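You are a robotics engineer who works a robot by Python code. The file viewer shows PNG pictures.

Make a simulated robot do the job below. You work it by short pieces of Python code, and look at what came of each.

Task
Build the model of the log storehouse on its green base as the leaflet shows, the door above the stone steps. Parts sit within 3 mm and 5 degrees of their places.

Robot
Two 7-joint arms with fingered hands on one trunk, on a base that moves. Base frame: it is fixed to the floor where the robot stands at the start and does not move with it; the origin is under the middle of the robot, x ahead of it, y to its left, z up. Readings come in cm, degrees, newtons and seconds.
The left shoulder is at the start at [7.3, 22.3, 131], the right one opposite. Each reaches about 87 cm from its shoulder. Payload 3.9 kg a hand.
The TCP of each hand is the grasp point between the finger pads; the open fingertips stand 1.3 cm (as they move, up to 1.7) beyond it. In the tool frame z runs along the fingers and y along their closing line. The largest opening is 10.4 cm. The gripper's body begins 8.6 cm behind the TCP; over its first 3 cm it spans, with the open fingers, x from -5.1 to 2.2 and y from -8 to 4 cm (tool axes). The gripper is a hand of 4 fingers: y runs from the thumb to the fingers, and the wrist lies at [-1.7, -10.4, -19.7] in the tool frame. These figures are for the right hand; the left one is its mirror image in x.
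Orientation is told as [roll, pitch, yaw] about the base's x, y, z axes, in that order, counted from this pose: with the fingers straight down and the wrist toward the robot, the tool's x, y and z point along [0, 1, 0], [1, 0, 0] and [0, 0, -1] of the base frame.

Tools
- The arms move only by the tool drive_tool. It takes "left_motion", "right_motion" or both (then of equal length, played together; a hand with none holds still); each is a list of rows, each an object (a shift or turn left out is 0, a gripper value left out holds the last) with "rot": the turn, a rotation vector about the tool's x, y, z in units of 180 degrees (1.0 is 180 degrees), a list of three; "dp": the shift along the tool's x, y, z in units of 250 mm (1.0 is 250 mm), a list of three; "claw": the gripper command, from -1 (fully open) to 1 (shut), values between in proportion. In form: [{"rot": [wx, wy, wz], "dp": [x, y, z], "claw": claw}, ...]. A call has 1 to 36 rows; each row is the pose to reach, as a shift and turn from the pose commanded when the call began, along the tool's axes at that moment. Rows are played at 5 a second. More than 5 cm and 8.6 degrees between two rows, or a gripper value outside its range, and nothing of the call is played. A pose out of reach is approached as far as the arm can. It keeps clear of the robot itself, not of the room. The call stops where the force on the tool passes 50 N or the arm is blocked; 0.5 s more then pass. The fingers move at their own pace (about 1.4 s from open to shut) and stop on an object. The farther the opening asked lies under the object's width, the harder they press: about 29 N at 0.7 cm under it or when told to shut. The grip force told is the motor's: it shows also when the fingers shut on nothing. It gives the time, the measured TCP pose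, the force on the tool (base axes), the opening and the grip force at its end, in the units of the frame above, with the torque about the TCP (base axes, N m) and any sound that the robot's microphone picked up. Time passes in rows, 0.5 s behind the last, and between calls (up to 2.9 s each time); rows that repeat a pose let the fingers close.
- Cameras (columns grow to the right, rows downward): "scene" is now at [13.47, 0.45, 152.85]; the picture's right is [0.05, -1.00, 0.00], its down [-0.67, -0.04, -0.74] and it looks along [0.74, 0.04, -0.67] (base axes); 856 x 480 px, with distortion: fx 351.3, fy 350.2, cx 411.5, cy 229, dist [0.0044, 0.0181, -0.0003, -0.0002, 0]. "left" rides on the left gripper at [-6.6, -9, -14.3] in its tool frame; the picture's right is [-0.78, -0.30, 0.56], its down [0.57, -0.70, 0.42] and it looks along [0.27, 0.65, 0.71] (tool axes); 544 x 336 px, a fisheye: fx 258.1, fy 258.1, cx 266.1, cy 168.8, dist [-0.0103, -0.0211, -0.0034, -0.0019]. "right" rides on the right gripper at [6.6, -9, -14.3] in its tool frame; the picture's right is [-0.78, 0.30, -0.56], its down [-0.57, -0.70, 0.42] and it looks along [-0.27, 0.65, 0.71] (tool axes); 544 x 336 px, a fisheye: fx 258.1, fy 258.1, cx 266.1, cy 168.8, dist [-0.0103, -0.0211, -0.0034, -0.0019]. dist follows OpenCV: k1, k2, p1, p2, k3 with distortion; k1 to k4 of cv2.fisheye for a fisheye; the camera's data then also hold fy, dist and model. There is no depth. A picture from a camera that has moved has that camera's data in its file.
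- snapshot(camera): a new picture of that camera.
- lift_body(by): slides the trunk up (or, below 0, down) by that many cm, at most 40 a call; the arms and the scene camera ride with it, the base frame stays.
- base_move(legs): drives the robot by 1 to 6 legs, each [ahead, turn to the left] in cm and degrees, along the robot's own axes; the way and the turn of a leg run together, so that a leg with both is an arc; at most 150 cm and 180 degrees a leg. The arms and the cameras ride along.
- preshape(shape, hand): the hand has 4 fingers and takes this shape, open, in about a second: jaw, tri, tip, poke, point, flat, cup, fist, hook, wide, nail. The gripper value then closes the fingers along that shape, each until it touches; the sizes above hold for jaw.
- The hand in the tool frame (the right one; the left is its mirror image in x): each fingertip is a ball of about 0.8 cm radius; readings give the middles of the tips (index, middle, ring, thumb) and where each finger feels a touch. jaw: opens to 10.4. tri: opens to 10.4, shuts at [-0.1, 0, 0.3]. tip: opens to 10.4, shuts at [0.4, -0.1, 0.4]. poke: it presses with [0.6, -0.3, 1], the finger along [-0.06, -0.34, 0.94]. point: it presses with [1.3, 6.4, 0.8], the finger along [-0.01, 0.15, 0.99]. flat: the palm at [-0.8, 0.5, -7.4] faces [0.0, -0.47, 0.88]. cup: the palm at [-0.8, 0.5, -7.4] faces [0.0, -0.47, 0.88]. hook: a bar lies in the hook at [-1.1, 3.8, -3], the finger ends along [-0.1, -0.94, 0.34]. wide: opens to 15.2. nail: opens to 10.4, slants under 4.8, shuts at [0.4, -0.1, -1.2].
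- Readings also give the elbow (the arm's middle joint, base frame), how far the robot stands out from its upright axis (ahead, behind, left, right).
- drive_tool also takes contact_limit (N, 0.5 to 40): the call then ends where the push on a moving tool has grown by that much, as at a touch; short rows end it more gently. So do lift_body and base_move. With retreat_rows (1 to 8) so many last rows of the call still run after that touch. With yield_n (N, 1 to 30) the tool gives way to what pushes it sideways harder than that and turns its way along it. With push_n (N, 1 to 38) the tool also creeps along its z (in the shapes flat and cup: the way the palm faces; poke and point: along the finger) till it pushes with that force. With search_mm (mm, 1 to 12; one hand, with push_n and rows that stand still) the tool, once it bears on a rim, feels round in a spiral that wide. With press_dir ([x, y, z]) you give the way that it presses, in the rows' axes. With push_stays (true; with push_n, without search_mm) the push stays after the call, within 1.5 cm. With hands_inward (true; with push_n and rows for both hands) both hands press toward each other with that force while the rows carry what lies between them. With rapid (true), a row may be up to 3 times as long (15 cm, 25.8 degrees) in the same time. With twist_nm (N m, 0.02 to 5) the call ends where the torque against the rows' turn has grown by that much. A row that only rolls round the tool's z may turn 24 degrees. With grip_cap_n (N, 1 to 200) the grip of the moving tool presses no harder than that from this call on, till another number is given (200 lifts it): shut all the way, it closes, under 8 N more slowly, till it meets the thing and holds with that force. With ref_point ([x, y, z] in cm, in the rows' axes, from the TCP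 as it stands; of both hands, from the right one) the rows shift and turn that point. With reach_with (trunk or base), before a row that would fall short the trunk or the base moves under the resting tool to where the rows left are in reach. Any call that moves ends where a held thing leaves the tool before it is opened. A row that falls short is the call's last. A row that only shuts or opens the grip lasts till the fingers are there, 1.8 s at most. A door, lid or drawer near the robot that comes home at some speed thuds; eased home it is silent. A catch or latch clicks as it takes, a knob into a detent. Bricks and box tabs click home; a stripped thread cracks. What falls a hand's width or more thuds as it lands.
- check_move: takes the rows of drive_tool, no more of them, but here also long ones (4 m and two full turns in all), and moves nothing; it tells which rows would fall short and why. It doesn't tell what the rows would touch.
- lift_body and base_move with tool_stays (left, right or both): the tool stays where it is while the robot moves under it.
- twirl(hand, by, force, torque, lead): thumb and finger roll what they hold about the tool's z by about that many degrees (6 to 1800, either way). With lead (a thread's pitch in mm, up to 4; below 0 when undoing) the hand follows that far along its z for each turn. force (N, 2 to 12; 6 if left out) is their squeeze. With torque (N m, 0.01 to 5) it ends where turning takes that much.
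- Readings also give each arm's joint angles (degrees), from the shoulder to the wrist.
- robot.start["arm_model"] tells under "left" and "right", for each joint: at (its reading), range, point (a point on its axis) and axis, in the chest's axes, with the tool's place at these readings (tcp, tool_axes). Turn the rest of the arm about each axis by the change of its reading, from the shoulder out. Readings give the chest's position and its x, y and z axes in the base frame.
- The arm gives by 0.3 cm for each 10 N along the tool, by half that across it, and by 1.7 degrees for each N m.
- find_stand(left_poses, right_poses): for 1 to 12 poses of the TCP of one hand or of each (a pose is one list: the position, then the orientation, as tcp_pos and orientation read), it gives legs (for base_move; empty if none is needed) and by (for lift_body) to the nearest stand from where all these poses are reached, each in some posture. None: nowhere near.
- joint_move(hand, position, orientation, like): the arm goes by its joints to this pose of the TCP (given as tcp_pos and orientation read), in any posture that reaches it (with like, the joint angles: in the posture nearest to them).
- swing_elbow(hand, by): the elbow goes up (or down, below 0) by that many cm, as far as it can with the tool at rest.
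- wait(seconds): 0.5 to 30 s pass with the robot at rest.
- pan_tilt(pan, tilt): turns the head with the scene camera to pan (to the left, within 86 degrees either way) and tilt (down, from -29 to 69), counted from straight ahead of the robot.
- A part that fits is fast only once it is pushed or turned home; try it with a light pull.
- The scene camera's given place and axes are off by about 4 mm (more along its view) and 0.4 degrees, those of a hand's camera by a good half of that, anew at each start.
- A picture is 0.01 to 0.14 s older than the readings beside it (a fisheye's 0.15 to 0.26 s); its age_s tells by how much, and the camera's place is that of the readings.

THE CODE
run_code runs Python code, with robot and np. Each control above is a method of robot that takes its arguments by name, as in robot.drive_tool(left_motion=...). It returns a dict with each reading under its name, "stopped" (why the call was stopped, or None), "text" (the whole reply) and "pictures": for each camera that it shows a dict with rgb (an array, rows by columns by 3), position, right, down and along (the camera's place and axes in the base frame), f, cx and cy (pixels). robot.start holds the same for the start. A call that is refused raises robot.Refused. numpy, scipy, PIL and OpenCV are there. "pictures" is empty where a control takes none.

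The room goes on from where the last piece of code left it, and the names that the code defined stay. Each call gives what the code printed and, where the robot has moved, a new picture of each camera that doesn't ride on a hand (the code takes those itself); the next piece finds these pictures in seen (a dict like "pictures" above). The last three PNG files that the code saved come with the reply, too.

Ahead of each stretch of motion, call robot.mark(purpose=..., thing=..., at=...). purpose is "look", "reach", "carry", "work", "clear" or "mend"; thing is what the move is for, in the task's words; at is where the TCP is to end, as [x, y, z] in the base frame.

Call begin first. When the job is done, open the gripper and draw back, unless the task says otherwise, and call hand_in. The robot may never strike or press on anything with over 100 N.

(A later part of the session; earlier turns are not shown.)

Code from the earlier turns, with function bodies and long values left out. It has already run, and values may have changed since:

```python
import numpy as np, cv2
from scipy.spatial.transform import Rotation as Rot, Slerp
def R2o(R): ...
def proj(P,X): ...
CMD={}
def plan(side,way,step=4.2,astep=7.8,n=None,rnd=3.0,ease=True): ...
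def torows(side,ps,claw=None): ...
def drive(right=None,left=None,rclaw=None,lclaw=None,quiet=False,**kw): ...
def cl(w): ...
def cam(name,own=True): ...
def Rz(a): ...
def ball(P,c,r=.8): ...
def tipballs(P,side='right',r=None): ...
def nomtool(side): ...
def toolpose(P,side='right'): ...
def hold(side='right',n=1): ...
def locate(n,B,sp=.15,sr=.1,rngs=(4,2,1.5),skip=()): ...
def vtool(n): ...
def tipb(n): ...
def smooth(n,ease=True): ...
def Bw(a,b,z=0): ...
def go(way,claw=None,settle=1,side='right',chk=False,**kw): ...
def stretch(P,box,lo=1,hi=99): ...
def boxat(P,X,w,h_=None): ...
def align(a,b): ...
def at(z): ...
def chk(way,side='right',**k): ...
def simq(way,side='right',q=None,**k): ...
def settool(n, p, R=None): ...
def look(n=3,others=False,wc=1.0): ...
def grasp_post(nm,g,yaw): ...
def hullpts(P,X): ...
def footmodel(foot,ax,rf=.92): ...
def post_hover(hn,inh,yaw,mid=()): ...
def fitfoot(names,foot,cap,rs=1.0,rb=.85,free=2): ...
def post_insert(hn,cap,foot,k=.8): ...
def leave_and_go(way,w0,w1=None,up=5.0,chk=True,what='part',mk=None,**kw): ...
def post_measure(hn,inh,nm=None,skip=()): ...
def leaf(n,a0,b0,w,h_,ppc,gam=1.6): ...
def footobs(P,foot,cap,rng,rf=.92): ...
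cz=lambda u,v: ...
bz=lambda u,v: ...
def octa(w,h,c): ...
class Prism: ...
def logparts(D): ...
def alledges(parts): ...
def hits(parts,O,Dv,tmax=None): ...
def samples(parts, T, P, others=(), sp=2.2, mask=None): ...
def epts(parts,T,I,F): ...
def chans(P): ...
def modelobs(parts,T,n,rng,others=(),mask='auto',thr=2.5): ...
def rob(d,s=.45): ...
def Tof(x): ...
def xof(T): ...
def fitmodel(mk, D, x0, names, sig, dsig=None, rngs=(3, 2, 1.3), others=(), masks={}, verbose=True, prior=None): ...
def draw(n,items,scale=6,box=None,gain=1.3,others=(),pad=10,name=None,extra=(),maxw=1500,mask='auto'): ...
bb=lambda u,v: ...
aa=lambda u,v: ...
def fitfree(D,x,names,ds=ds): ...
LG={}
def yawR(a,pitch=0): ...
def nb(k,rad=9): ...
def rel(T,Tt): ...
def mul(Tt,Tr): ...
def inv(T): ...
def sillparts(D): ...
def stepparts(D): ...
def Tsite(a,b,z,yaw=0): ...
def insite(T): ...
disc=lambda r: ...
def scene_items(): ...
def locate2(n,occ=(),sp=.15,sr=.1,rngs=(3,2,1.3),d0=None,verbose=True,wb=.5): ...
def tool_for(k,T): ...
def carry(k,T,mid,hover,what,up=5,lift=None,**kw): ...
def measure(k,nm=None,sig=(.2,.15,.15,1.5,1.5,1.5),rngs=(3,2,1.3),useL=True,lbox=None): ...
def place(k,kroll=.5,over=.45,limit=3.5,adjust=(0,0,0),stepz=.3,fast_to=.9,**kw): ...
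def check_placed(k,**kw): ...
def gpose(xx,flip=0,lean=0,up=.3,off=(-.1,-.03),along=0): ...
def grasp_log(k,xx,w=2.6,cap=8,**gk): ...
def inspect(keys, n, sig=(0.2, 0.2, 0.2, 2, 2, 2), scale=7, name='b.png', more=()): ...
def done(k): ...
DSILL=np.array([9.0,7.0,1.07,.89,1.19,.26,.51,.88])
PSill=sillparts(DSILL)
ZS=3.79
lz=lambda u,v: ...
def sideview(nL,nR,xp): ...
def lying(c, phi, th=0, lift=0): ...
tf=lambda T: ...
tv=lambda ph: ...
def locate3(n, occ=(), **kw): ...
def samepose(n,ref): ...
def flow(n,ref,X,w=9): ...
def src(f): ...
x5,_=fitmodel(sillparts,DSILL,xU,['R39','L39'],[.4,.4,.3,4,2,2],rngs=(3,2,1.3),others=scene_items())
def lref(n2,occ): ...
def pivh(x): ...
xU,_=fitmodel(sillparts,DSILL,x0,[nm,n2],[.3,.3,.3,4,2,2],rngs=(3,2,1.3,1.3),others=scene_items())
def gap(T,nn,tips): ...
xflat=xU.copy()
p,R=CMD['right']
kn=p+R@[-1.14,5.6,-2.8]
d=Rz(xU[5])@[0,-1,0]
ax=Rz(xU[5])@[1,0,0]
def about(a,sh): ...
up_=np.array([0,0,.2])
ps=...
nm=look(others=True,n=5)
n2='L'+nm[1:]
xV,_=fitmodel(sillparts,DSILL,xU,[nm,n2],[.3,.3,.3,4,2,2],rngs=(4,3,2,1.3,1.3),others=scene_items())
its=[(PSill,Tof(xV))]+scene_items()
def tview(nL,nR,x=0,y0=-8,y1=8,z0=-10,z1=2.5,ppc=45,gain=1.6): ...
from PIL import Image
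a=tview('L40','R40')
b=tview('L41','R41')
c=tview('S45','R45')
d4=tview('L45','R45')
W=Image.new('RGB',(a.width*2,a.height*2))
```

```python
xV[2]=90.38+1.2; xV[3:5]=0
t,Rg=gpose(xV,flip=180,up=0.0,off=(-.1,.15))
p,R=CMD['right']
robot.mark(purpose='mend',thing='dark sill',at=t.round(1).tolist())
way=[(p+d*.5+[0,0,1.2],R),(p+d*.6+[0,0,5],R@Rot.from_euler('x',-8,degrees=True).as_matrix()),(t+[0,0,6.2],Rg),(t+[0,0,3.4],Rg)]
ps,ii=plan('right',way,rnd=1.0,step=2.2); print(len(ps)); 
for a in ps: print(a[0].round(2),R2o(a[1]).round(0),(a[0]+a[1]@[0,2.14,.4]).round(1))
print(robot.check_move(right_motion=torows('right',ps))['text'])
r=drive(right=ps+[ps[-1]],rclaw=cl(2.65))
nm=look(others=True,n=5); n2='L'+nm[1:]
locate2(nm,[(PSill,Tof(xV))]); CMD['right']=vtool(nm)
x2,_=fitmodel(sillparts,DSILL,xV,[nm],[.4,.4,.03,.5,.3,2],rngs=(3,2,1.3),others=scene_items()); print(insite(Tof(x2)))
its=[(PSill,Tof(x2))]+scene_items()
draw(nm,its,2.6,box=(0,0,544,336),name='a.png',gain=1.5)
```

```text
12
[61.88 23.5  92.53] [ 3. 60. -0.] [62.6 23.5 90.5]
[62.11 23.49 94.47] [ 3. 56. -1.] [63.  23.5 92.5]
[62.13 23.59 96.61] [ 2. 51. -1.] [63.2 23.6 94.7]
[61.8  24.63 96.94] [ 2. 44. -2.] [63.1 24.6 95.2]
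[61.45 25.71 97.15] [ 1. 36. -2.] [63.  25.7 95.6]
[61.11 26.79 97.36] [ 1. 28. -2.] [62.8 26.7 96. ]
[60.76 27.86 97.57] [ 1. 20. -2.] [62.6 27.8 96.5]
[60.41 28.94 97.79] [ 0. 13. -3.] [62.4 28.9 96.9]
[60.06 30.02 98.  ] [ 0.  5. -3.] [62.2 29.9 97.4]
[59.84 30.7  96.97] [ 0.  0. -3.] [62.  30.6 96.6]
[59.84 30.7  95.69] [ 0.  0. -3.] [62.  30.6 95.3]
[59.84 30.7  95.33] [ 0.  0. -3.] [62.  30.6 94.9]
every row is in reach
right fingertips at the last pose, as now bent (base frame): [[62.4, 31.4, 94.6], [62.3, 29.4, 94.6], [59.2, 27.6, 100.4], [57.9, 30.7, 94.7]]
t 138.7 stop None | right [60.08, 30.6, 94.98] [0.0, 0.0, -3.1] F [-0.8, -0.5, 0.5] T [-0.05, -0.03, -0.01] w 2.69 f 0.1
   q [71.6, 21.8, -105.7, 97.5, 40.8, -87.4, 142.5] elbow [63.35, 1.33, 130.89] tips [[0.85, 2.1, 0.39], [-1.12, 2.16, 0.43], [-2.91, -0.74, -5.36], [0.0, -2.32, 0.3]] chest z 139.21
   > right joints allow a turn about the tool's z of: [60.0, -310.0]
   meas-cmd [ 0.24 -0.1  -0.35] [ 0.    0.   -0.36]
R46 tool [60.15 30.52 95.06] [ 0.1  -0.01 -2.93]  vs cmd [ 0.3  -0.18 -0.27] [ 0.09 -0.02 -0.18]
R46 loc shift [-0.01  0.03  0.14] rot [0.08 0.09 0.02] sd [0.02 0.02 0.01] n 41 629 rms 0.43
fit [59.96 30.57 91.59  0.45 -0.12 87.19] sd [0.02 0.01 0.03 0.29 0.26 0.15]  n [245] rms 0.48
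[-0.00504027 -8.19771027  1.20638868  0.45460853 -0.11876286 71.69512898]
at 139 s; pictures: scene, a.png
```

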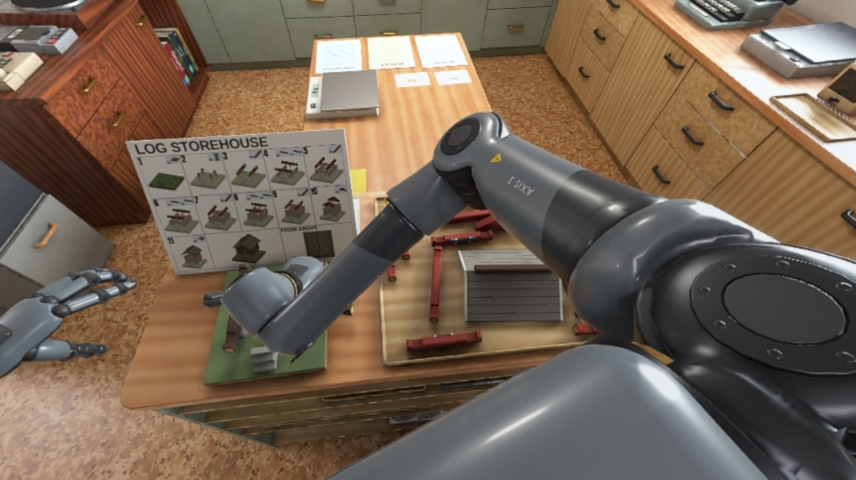

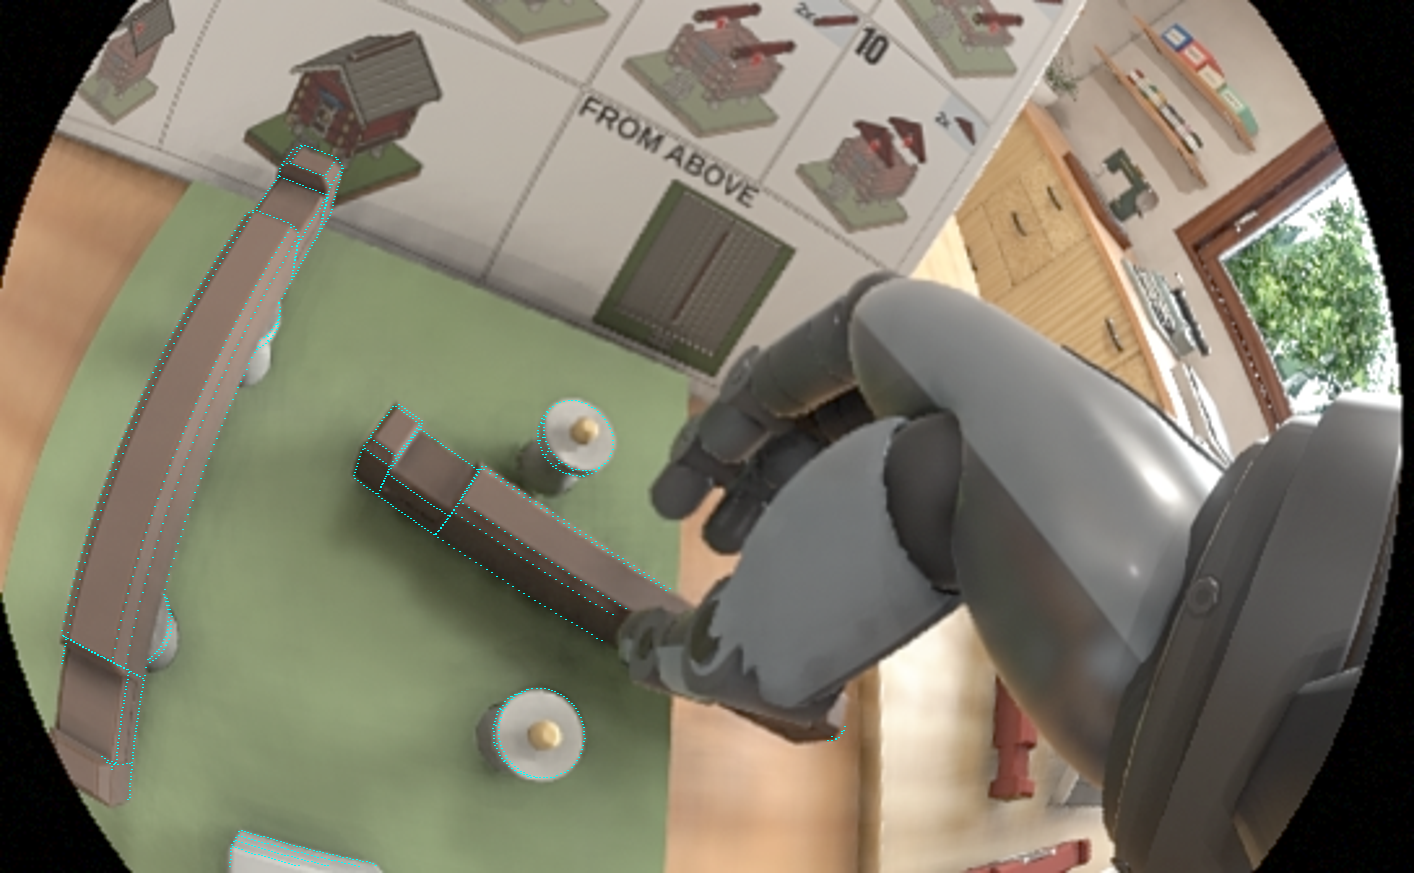

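```python
x2[2]=90.38+1.2; x2[3:5]=0
LG['dk2']['x']=x2.copy()
def grasp2(k,xx,w=2.65,cap=10,site=False,**gk):
    gk.setdefault('off',(-.1,.15)); gk.setdefault('up',.05)
    t,Ry=gpose(xx,**gk); p,R=CMD['right']; h=(p-t)[2]
    zs=[z for z in (3.6,2.3,1.1,.35,0) if z<h-.5]
    ps=[(t+[0,0,z],Ry) for z in zs]
    if np.linalg.norm((p-t)[:2])>.5: ps=[(t+[0,0,h-.3],Ry)]+ps
    r=drive(right=ps+[ps[-1]]*3,rclaw=[cl(w)]*len(ps)+[1,1,1],grip_cap_n=cap,contact_limit=8)
    n=look(others=site,n=5); G=LG[k]
    oth=scene_items() if site else nb(k)
    if site: locate2(n,[(G['parts'],Tof(xx))]); CMD['right']=vtool(n)
    x2,_=fitmodel(G.get('mk',logparts),G['D'],xx,[n],[.3,.3,.08 if site else .2,1.5,.3,2],rngs=(3,2,1.3),others=oth)
    G['inh']=rel(Tof(x2),vtool(n)); print('in hand',G['inh'][0].round(2),Rot.from_matrix(G['inh'][1]).as_euler('xyz',degrees=True).round(1))
    draw(n,[(G['parts'],Tof(x2))],4.5,box=(110,70,420,336),name='a.png',gain=1.5); return n
nm=grasp2('dk2',x2,site=True,flip=180)
```

```text
t 142.0 stop None | right [60.04, 30.68, 91.83] [0.0, 0.0, -2.9] F [-0.1, 0.2, 0.3] T [-0.03, -0.01, 0.02] w 1.25 f 10.2
   q [69.3, 18.7, -108.2, 92.1, 39.3, -84.4, 143.2] elbow [62.39, 2.05, 128.97] tips [[0.8, 1.37, 0.42], [-1.09, 1.27, 0.37], [-3.0, -0.66, -5.93], [0.0, -1.59, 0.27]] chest z 139.17
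   > left_mean force: [0.12, -0.07, 0.17]
   > right_mean force: [-0.05, -0.07, 0.52]
   > right_touch: [[0.81, 0.94, 0.47], [-1.07, 0.75, 0.37], -, [0.01, -0.94, 0.3]]
   > right joints allow a turn about the tool's z of: [80.0, -210.0]
   meas-cmd [ 0.22  0.   -0.15] [ 0.    0.   -0.09]
R47 tool [59.95 30.63 91.75] [ 0.14  0.02 -2.86]  vs cmd [ 0.13 -0.04 -0.23] [ 0.14  0.01 -0.05]
R47 loc shift [-0.09 -0.01 -0.14] rot [0.07 0.05 0.01] sd [0.02 0.02 0.01] n 35 575 rms 0.42
fit [60.05 30.57 91.55  1.14 -0.35 85.92] sd [0.02 0.01 0.03 0.52 0.2  0.17]  n [188] rms 0.56
in hand [-0.1   0.22  0.16] [-178.9    0.1    1.2]
at 142 s; pictures: scene, a.png
```

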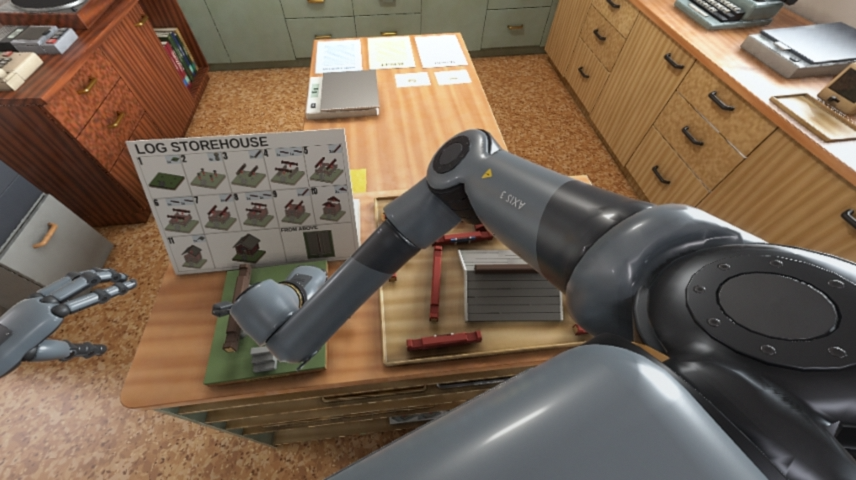

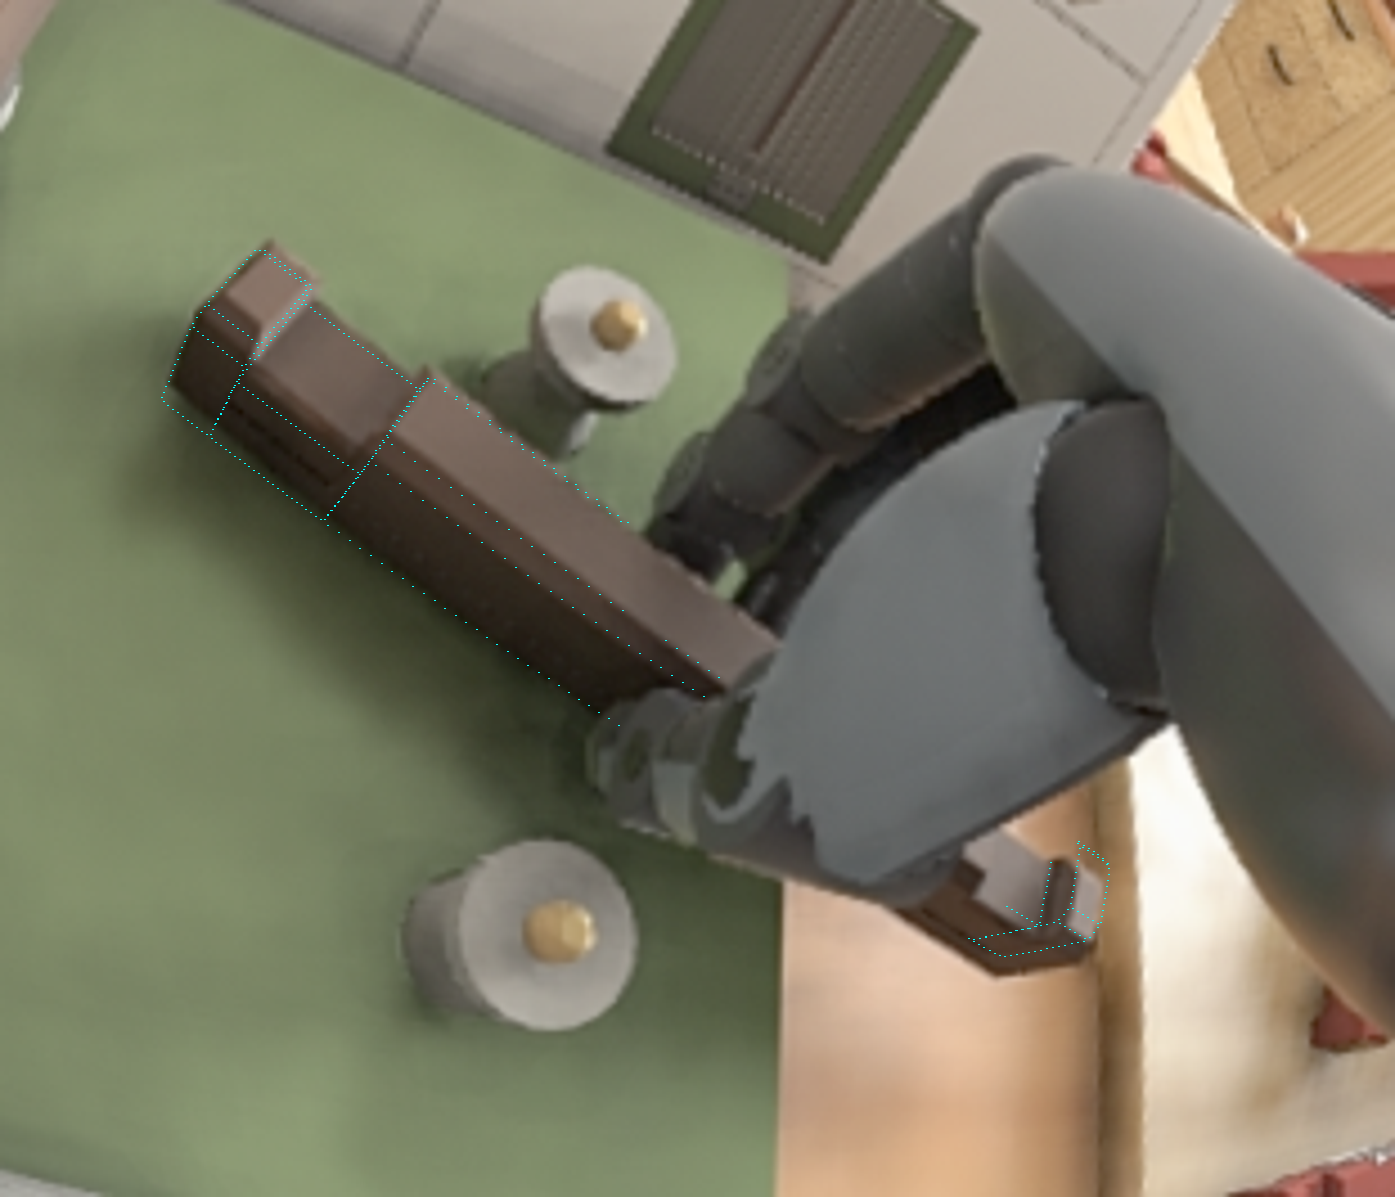

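```python
x3=xof(mul(vtool(nm),LG['dk2']['inh'])); x3[5]-=1.8
n2='L'+nm[1:]; lref(n2,[(PSill,Tof(x3))])
x3,_=fitmodel(sillparts,DSILL,x3,[nm,n2],[.3,.3,.1,2,.5,3],rngs=(3,2,1.3,1.3),others=scene_items())
G=LG['dk2']; G['inh']=rel(Tof(x3),vtool(nm)); print(G['inh'][0].round(2),Rot.from_matrix(G['inh'][1]).as_euler('xyz',degrees=True).round(1))
draw(nm,[(PSill,Tof(x3))],4.5,box=(110,70,420,336),name='a.png',gain=1.5)
for yw in (0,180):
    pt,Rt=tool_for('dk2',Tsite(0,-5.5,ZS,yw)); print(yw,pt.round(1),R2o(Rt).round(1))
    p,R=CMD['right']
    way=[(p+[0,0,4.6],R),(pt+[0,0,3.2],Rt),(pt+[0,0,1.8],Rt)]
    print(chk(way,rnd=1)); print(simq(way)[-1].round(0))
```

```text
L47 loc shift [ 0.04  0.04 -0.02] rot [-0.   -0.    0.01] sd [0.03 0.03 0.04] n 22 408 rms 0.38
fit [59.92 30.59 91.59  1.88 -0.34 83.75] sd [0.01 0.01 0.02 0.3  0.13 0.09]  n [313, 138] rms 0.5
[-0.09  0.09  0.12] [-178.2    0.1    3.4]
0 [59.3 33.3 94.3] [ -0.2  -1.8 -71.1]
every row is in reach
right fingertips at the last pose, as now bent (base frame): [[60.6, 32.1, 95.8], [58.8, 31.6, 95.8], [56.3, 33.1, 102.0], [58.9, 34.7, 95.8]]
[  62.   -9.  -76.   45.   54. -113.  170.    1.   52.   10.  125.]
180 [59.2 33.1 94.3] [ -0.2  -1.8 108.9]
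every row is in reach
right fingertips at the last pose, as now bent (base frame): [[58.1, 34.1, 95.7], [59.9, 34.6, 95.8], [62.4, 33.1, 102.0], [59.8, 31.5, 95.8]]
[  83.   36. -123.   89.   -0.    4.   85.    0.   67.   -3.  138.]
at 142 s; pictures: scene, a.png
```

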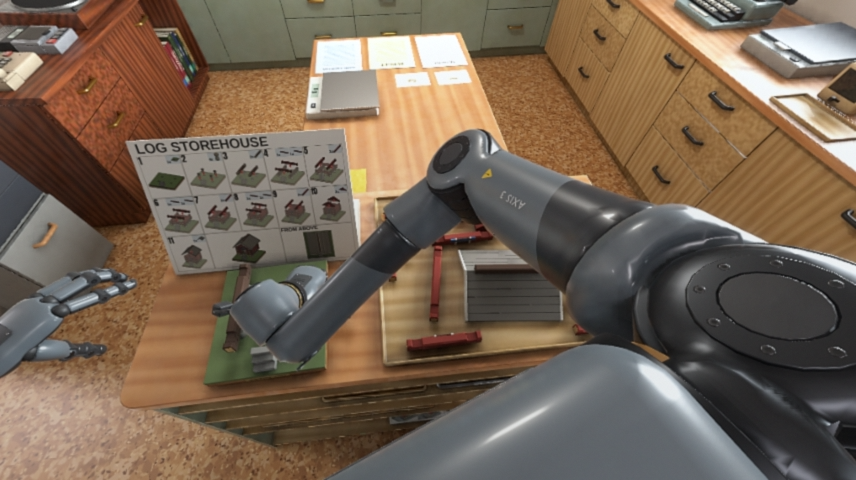

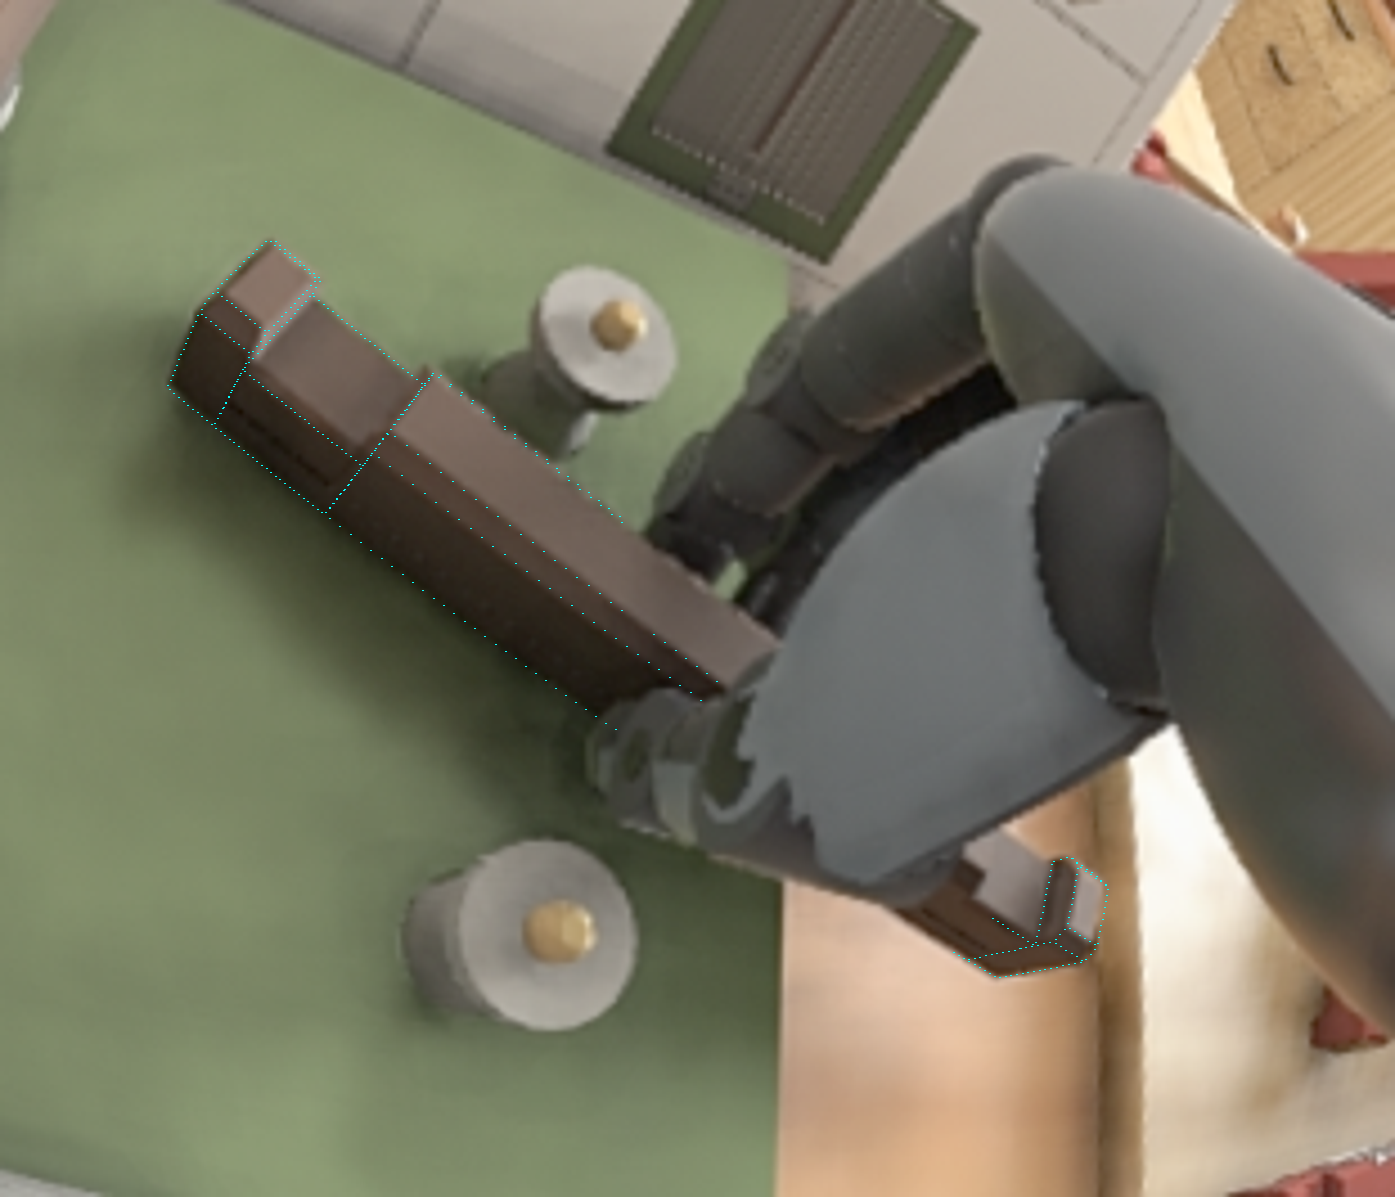

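```python
T=Tsite(0,-5.5,ZS,180); G['target']=T
pt,Rt=tool_for('dk2',T); p,R=CMD['right']
robot.mark(purpose='carry',thing='dark sill',at=pt.round(1).tolist())
way=[(p+[0,0,4.8],R),(pt+[0,0,2.3],Rt),(pt+[0,0,1.7],Rt)]
ps,ii=plan('right',way,rnd=.8,step=2.2,astep=7); print(len(ps))
for a in ps[:6]: print(a[0].round(2),R2o(a[1]).round(0))
r=drive(right=ps+[ps[-1]]*2)
nm=measure('dk2')
```

```text
21
[59.83 30.68 92.55] [ 0.  0. -3.]
[59.83 30.68 94.44] [ 0.  0. -3.]
[59.83 30.7  96.49] [ 0.  0. -2.]
[59.79 30.85 96.52] [ 0. -0.  5.]
[59.75 30.99 96.52] [ 0. -0. 12.]
[59.71 31.13 96.52] [ 0. -0. 18.]
t 146.7 stop None | right [59.42, 33.0, 95.97] [-0.4, -1.4, 108.9] F [-0.3, 0.7, -0.3] T [0.0, 0.04, 0.03] w 1.35 f 10.4
   q [84.4, 36.0, -123.9, 90.1, 2.2, 3.5, 83.3] elbow [66.95, -2.84, 138.09] tips [[0.8, 1.37, 0.42], [-1.09, 1.27, 0.37], [-3.02, -0.42, -6.46], [-0.08, -1.56, 0.36]] chest z 138.81
   > left_mean force: [0.18, 0.02, 0.13]
   > right_mean force: [-0.28, 0.02, -0.64]
   > right_touch: [[0.76, 0.87, 0.31], [-1.12, 0.68, 0.37], -, [-0.1, -0.91, 0.33]]
   > right joints allow a turn about the tool's z of: [170.0, -110.0]
   meas-cmd [ 0.23 -0.06 -0.02] [-0.31 -0.27 -0.01]
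R48 tool [59.36 32.92 96.03] [ -0.48  -1.3  108.99]  vs cmd [ 0.16 -0.13  0.05] [-0.37 -0.38  0.07]
R48 loc shift [ 0.19 -0.02 -0.02] rot [0.03 0.01 0.02] sd [0.03 0.03 0.03] n 50 375 rms 0.41
L48 loc shift [ 0.01  0.02 -0.01] rot [-0.02 -0.   -0.01] sd [0.03 0.03 0.04] n 30 408 rms 0.37
fit [  59.6    33.03   95.92   -0.5    -0.2  -163.32] sd [0.01 0.01 0.01 0.29 0.09 0.07]  n [306, 154] rms 0.47
in hand [-0.11  0.    0.06] | off target [-0.3   0.23  1.75 -0.5  -0.2   1.18]
at 147 s; pictures: scene, a.png, b.png
```

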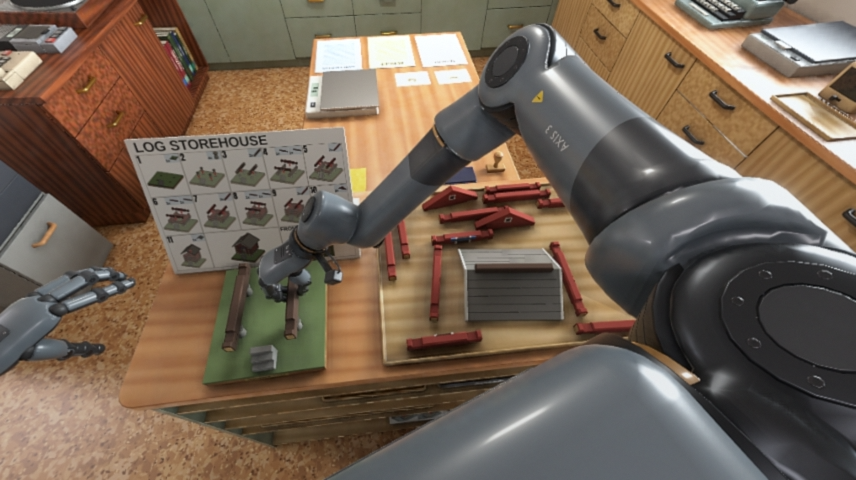

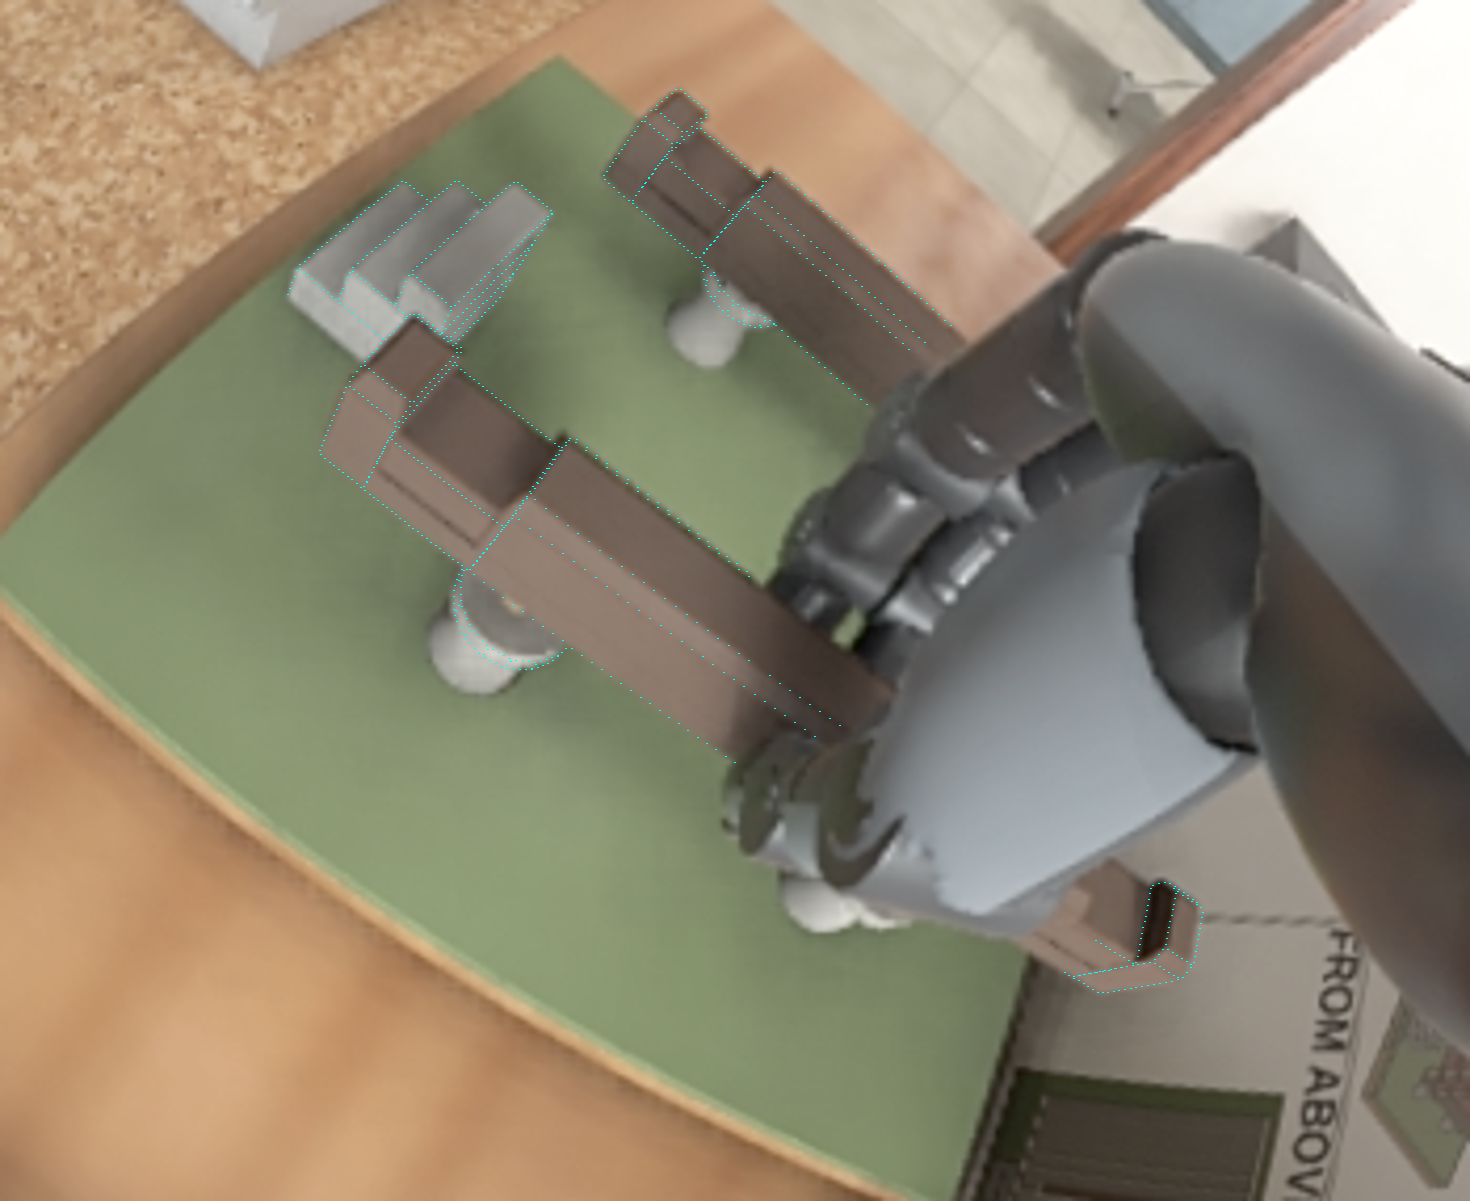

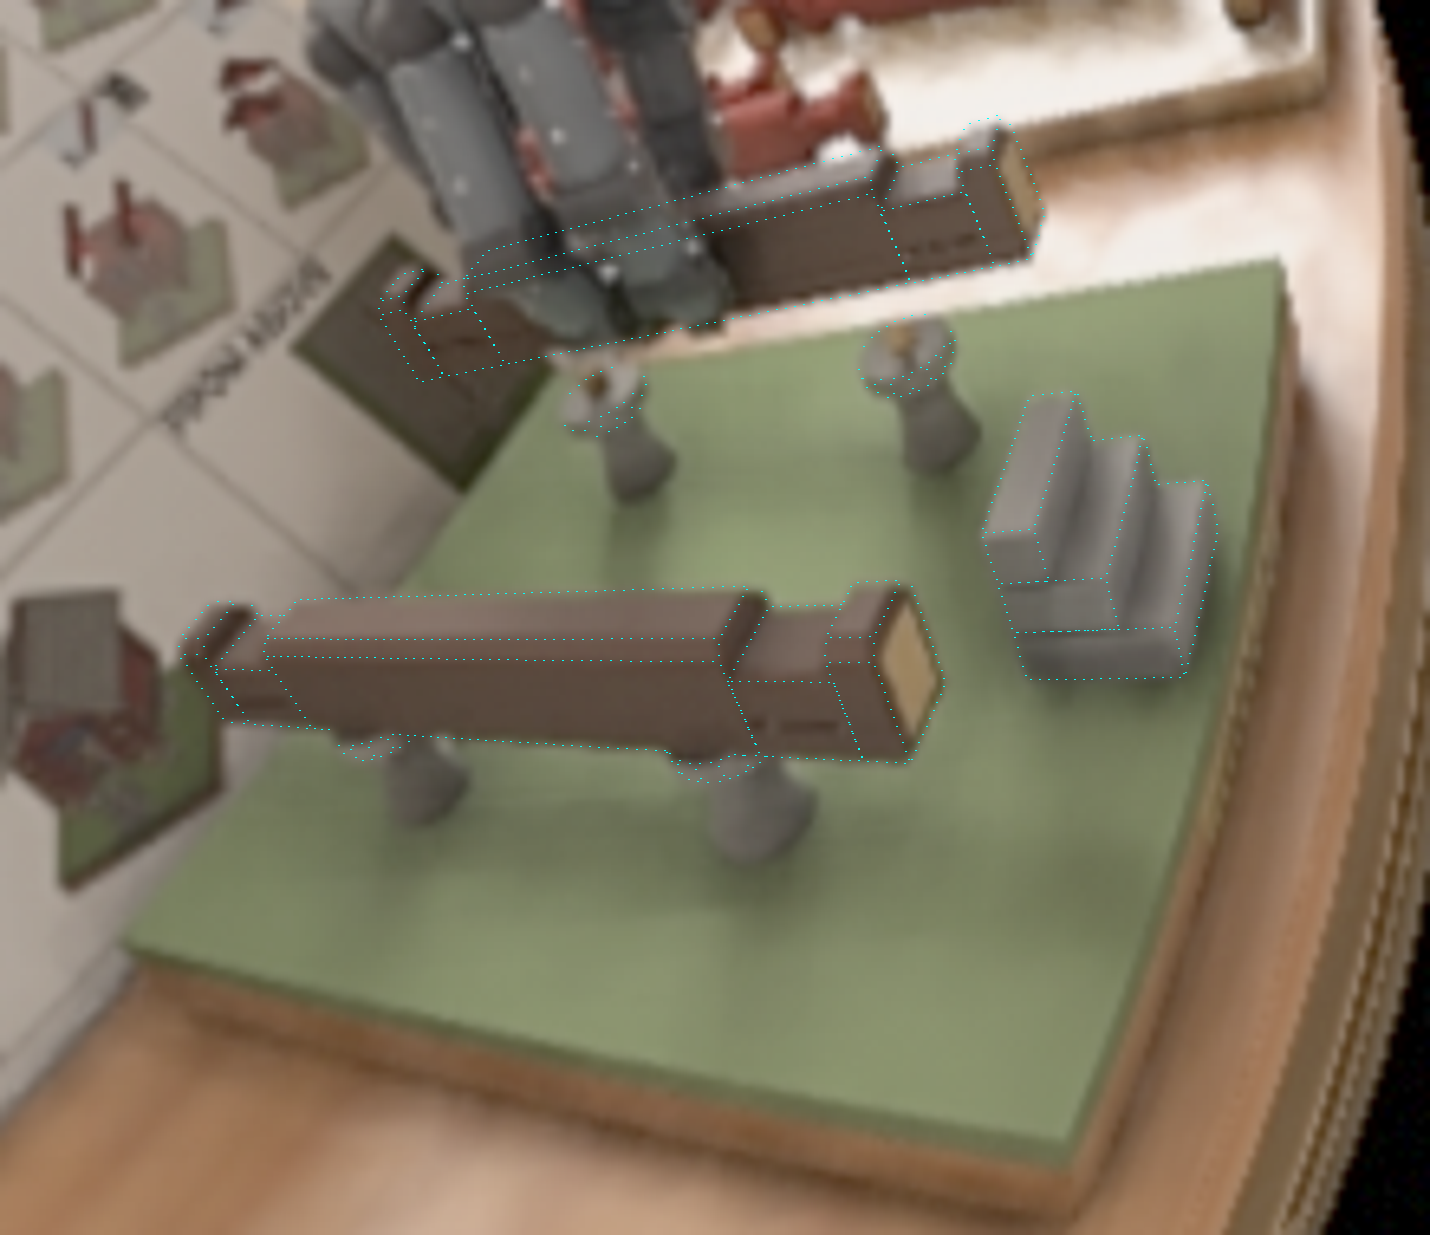

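```python
r=place('dk2',over=.35)
nm=check_placed('dk2')
```

```text
t 148.6 stop stopped in row 7 (right hand): the force on the tool changed by as much as was asked; the commanded pose now lies on the row's line, as far along as the tool got | right [58.93, 33.21, 94.23] [-0.4, -1.3, 107.9] F [0.5, -0.7, 0.8] T [-0.02, -0.01, -0.02] w 1.39 f 9.7
   q [81.7, 34.6, -123.0, 88.2, 2.3, 2.1, 82.6] elbow [66.68, -2.67, 136.84] tips [[0.77, 1.39, 0.34], [-1.09, 1.27, 0.37], [-3.02, -0.42, -6.46], [-0.08, -1.56, 0.36]] chest z 138.8
   > right_touch: [[0.83, 0.76, 0.29], [-1.05, 0.74, 0.23], -, [-0.1, -0.98, 0.32]]
   > right joints allow a turn about the tool's z of: [180.0, -100.0]
   > stopped in row 7 (right hand): the force on the tool changed by as much as was asked; the commanded pose now lies on the row's line, as far along as the tool got
   meas-cmd [-0.21  0.08  0.3 ] [0.13 0.33 0.07]
   (synced)
R49 tool [59.   33.15 94.26] [ -0.42  -1.3  107.92]  vs cmd [ 0.07 -0.06  0.03] [ 0.01 -0.02  0.02]
R49 loc shift [ 0.12  0.02 -0.03] rot [ 0.04 -0.03  0.01] sd [0.03 0.02 0.02] n 49 395 rms 0.43
L49 loc shift [-0.   -0.   -0.01] rot [-0.01  0.01 -0.02] sd [0.03 0.03 0.04] n 14 386 rms 0.39
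fit [  59.19   33.24   94.19   -0.06   -0.26 -164.29] sd [0.01 0.01 0.01 0.29 0.09 0.07]  n [298, 170] rms 0.44
in hand [-0.11 -0.    0.02] | off target [ 0.03 -0.08  0.02 -0.06 -0.26  0.21]
at 149 s; pictures: scene, a.png, b.png
```

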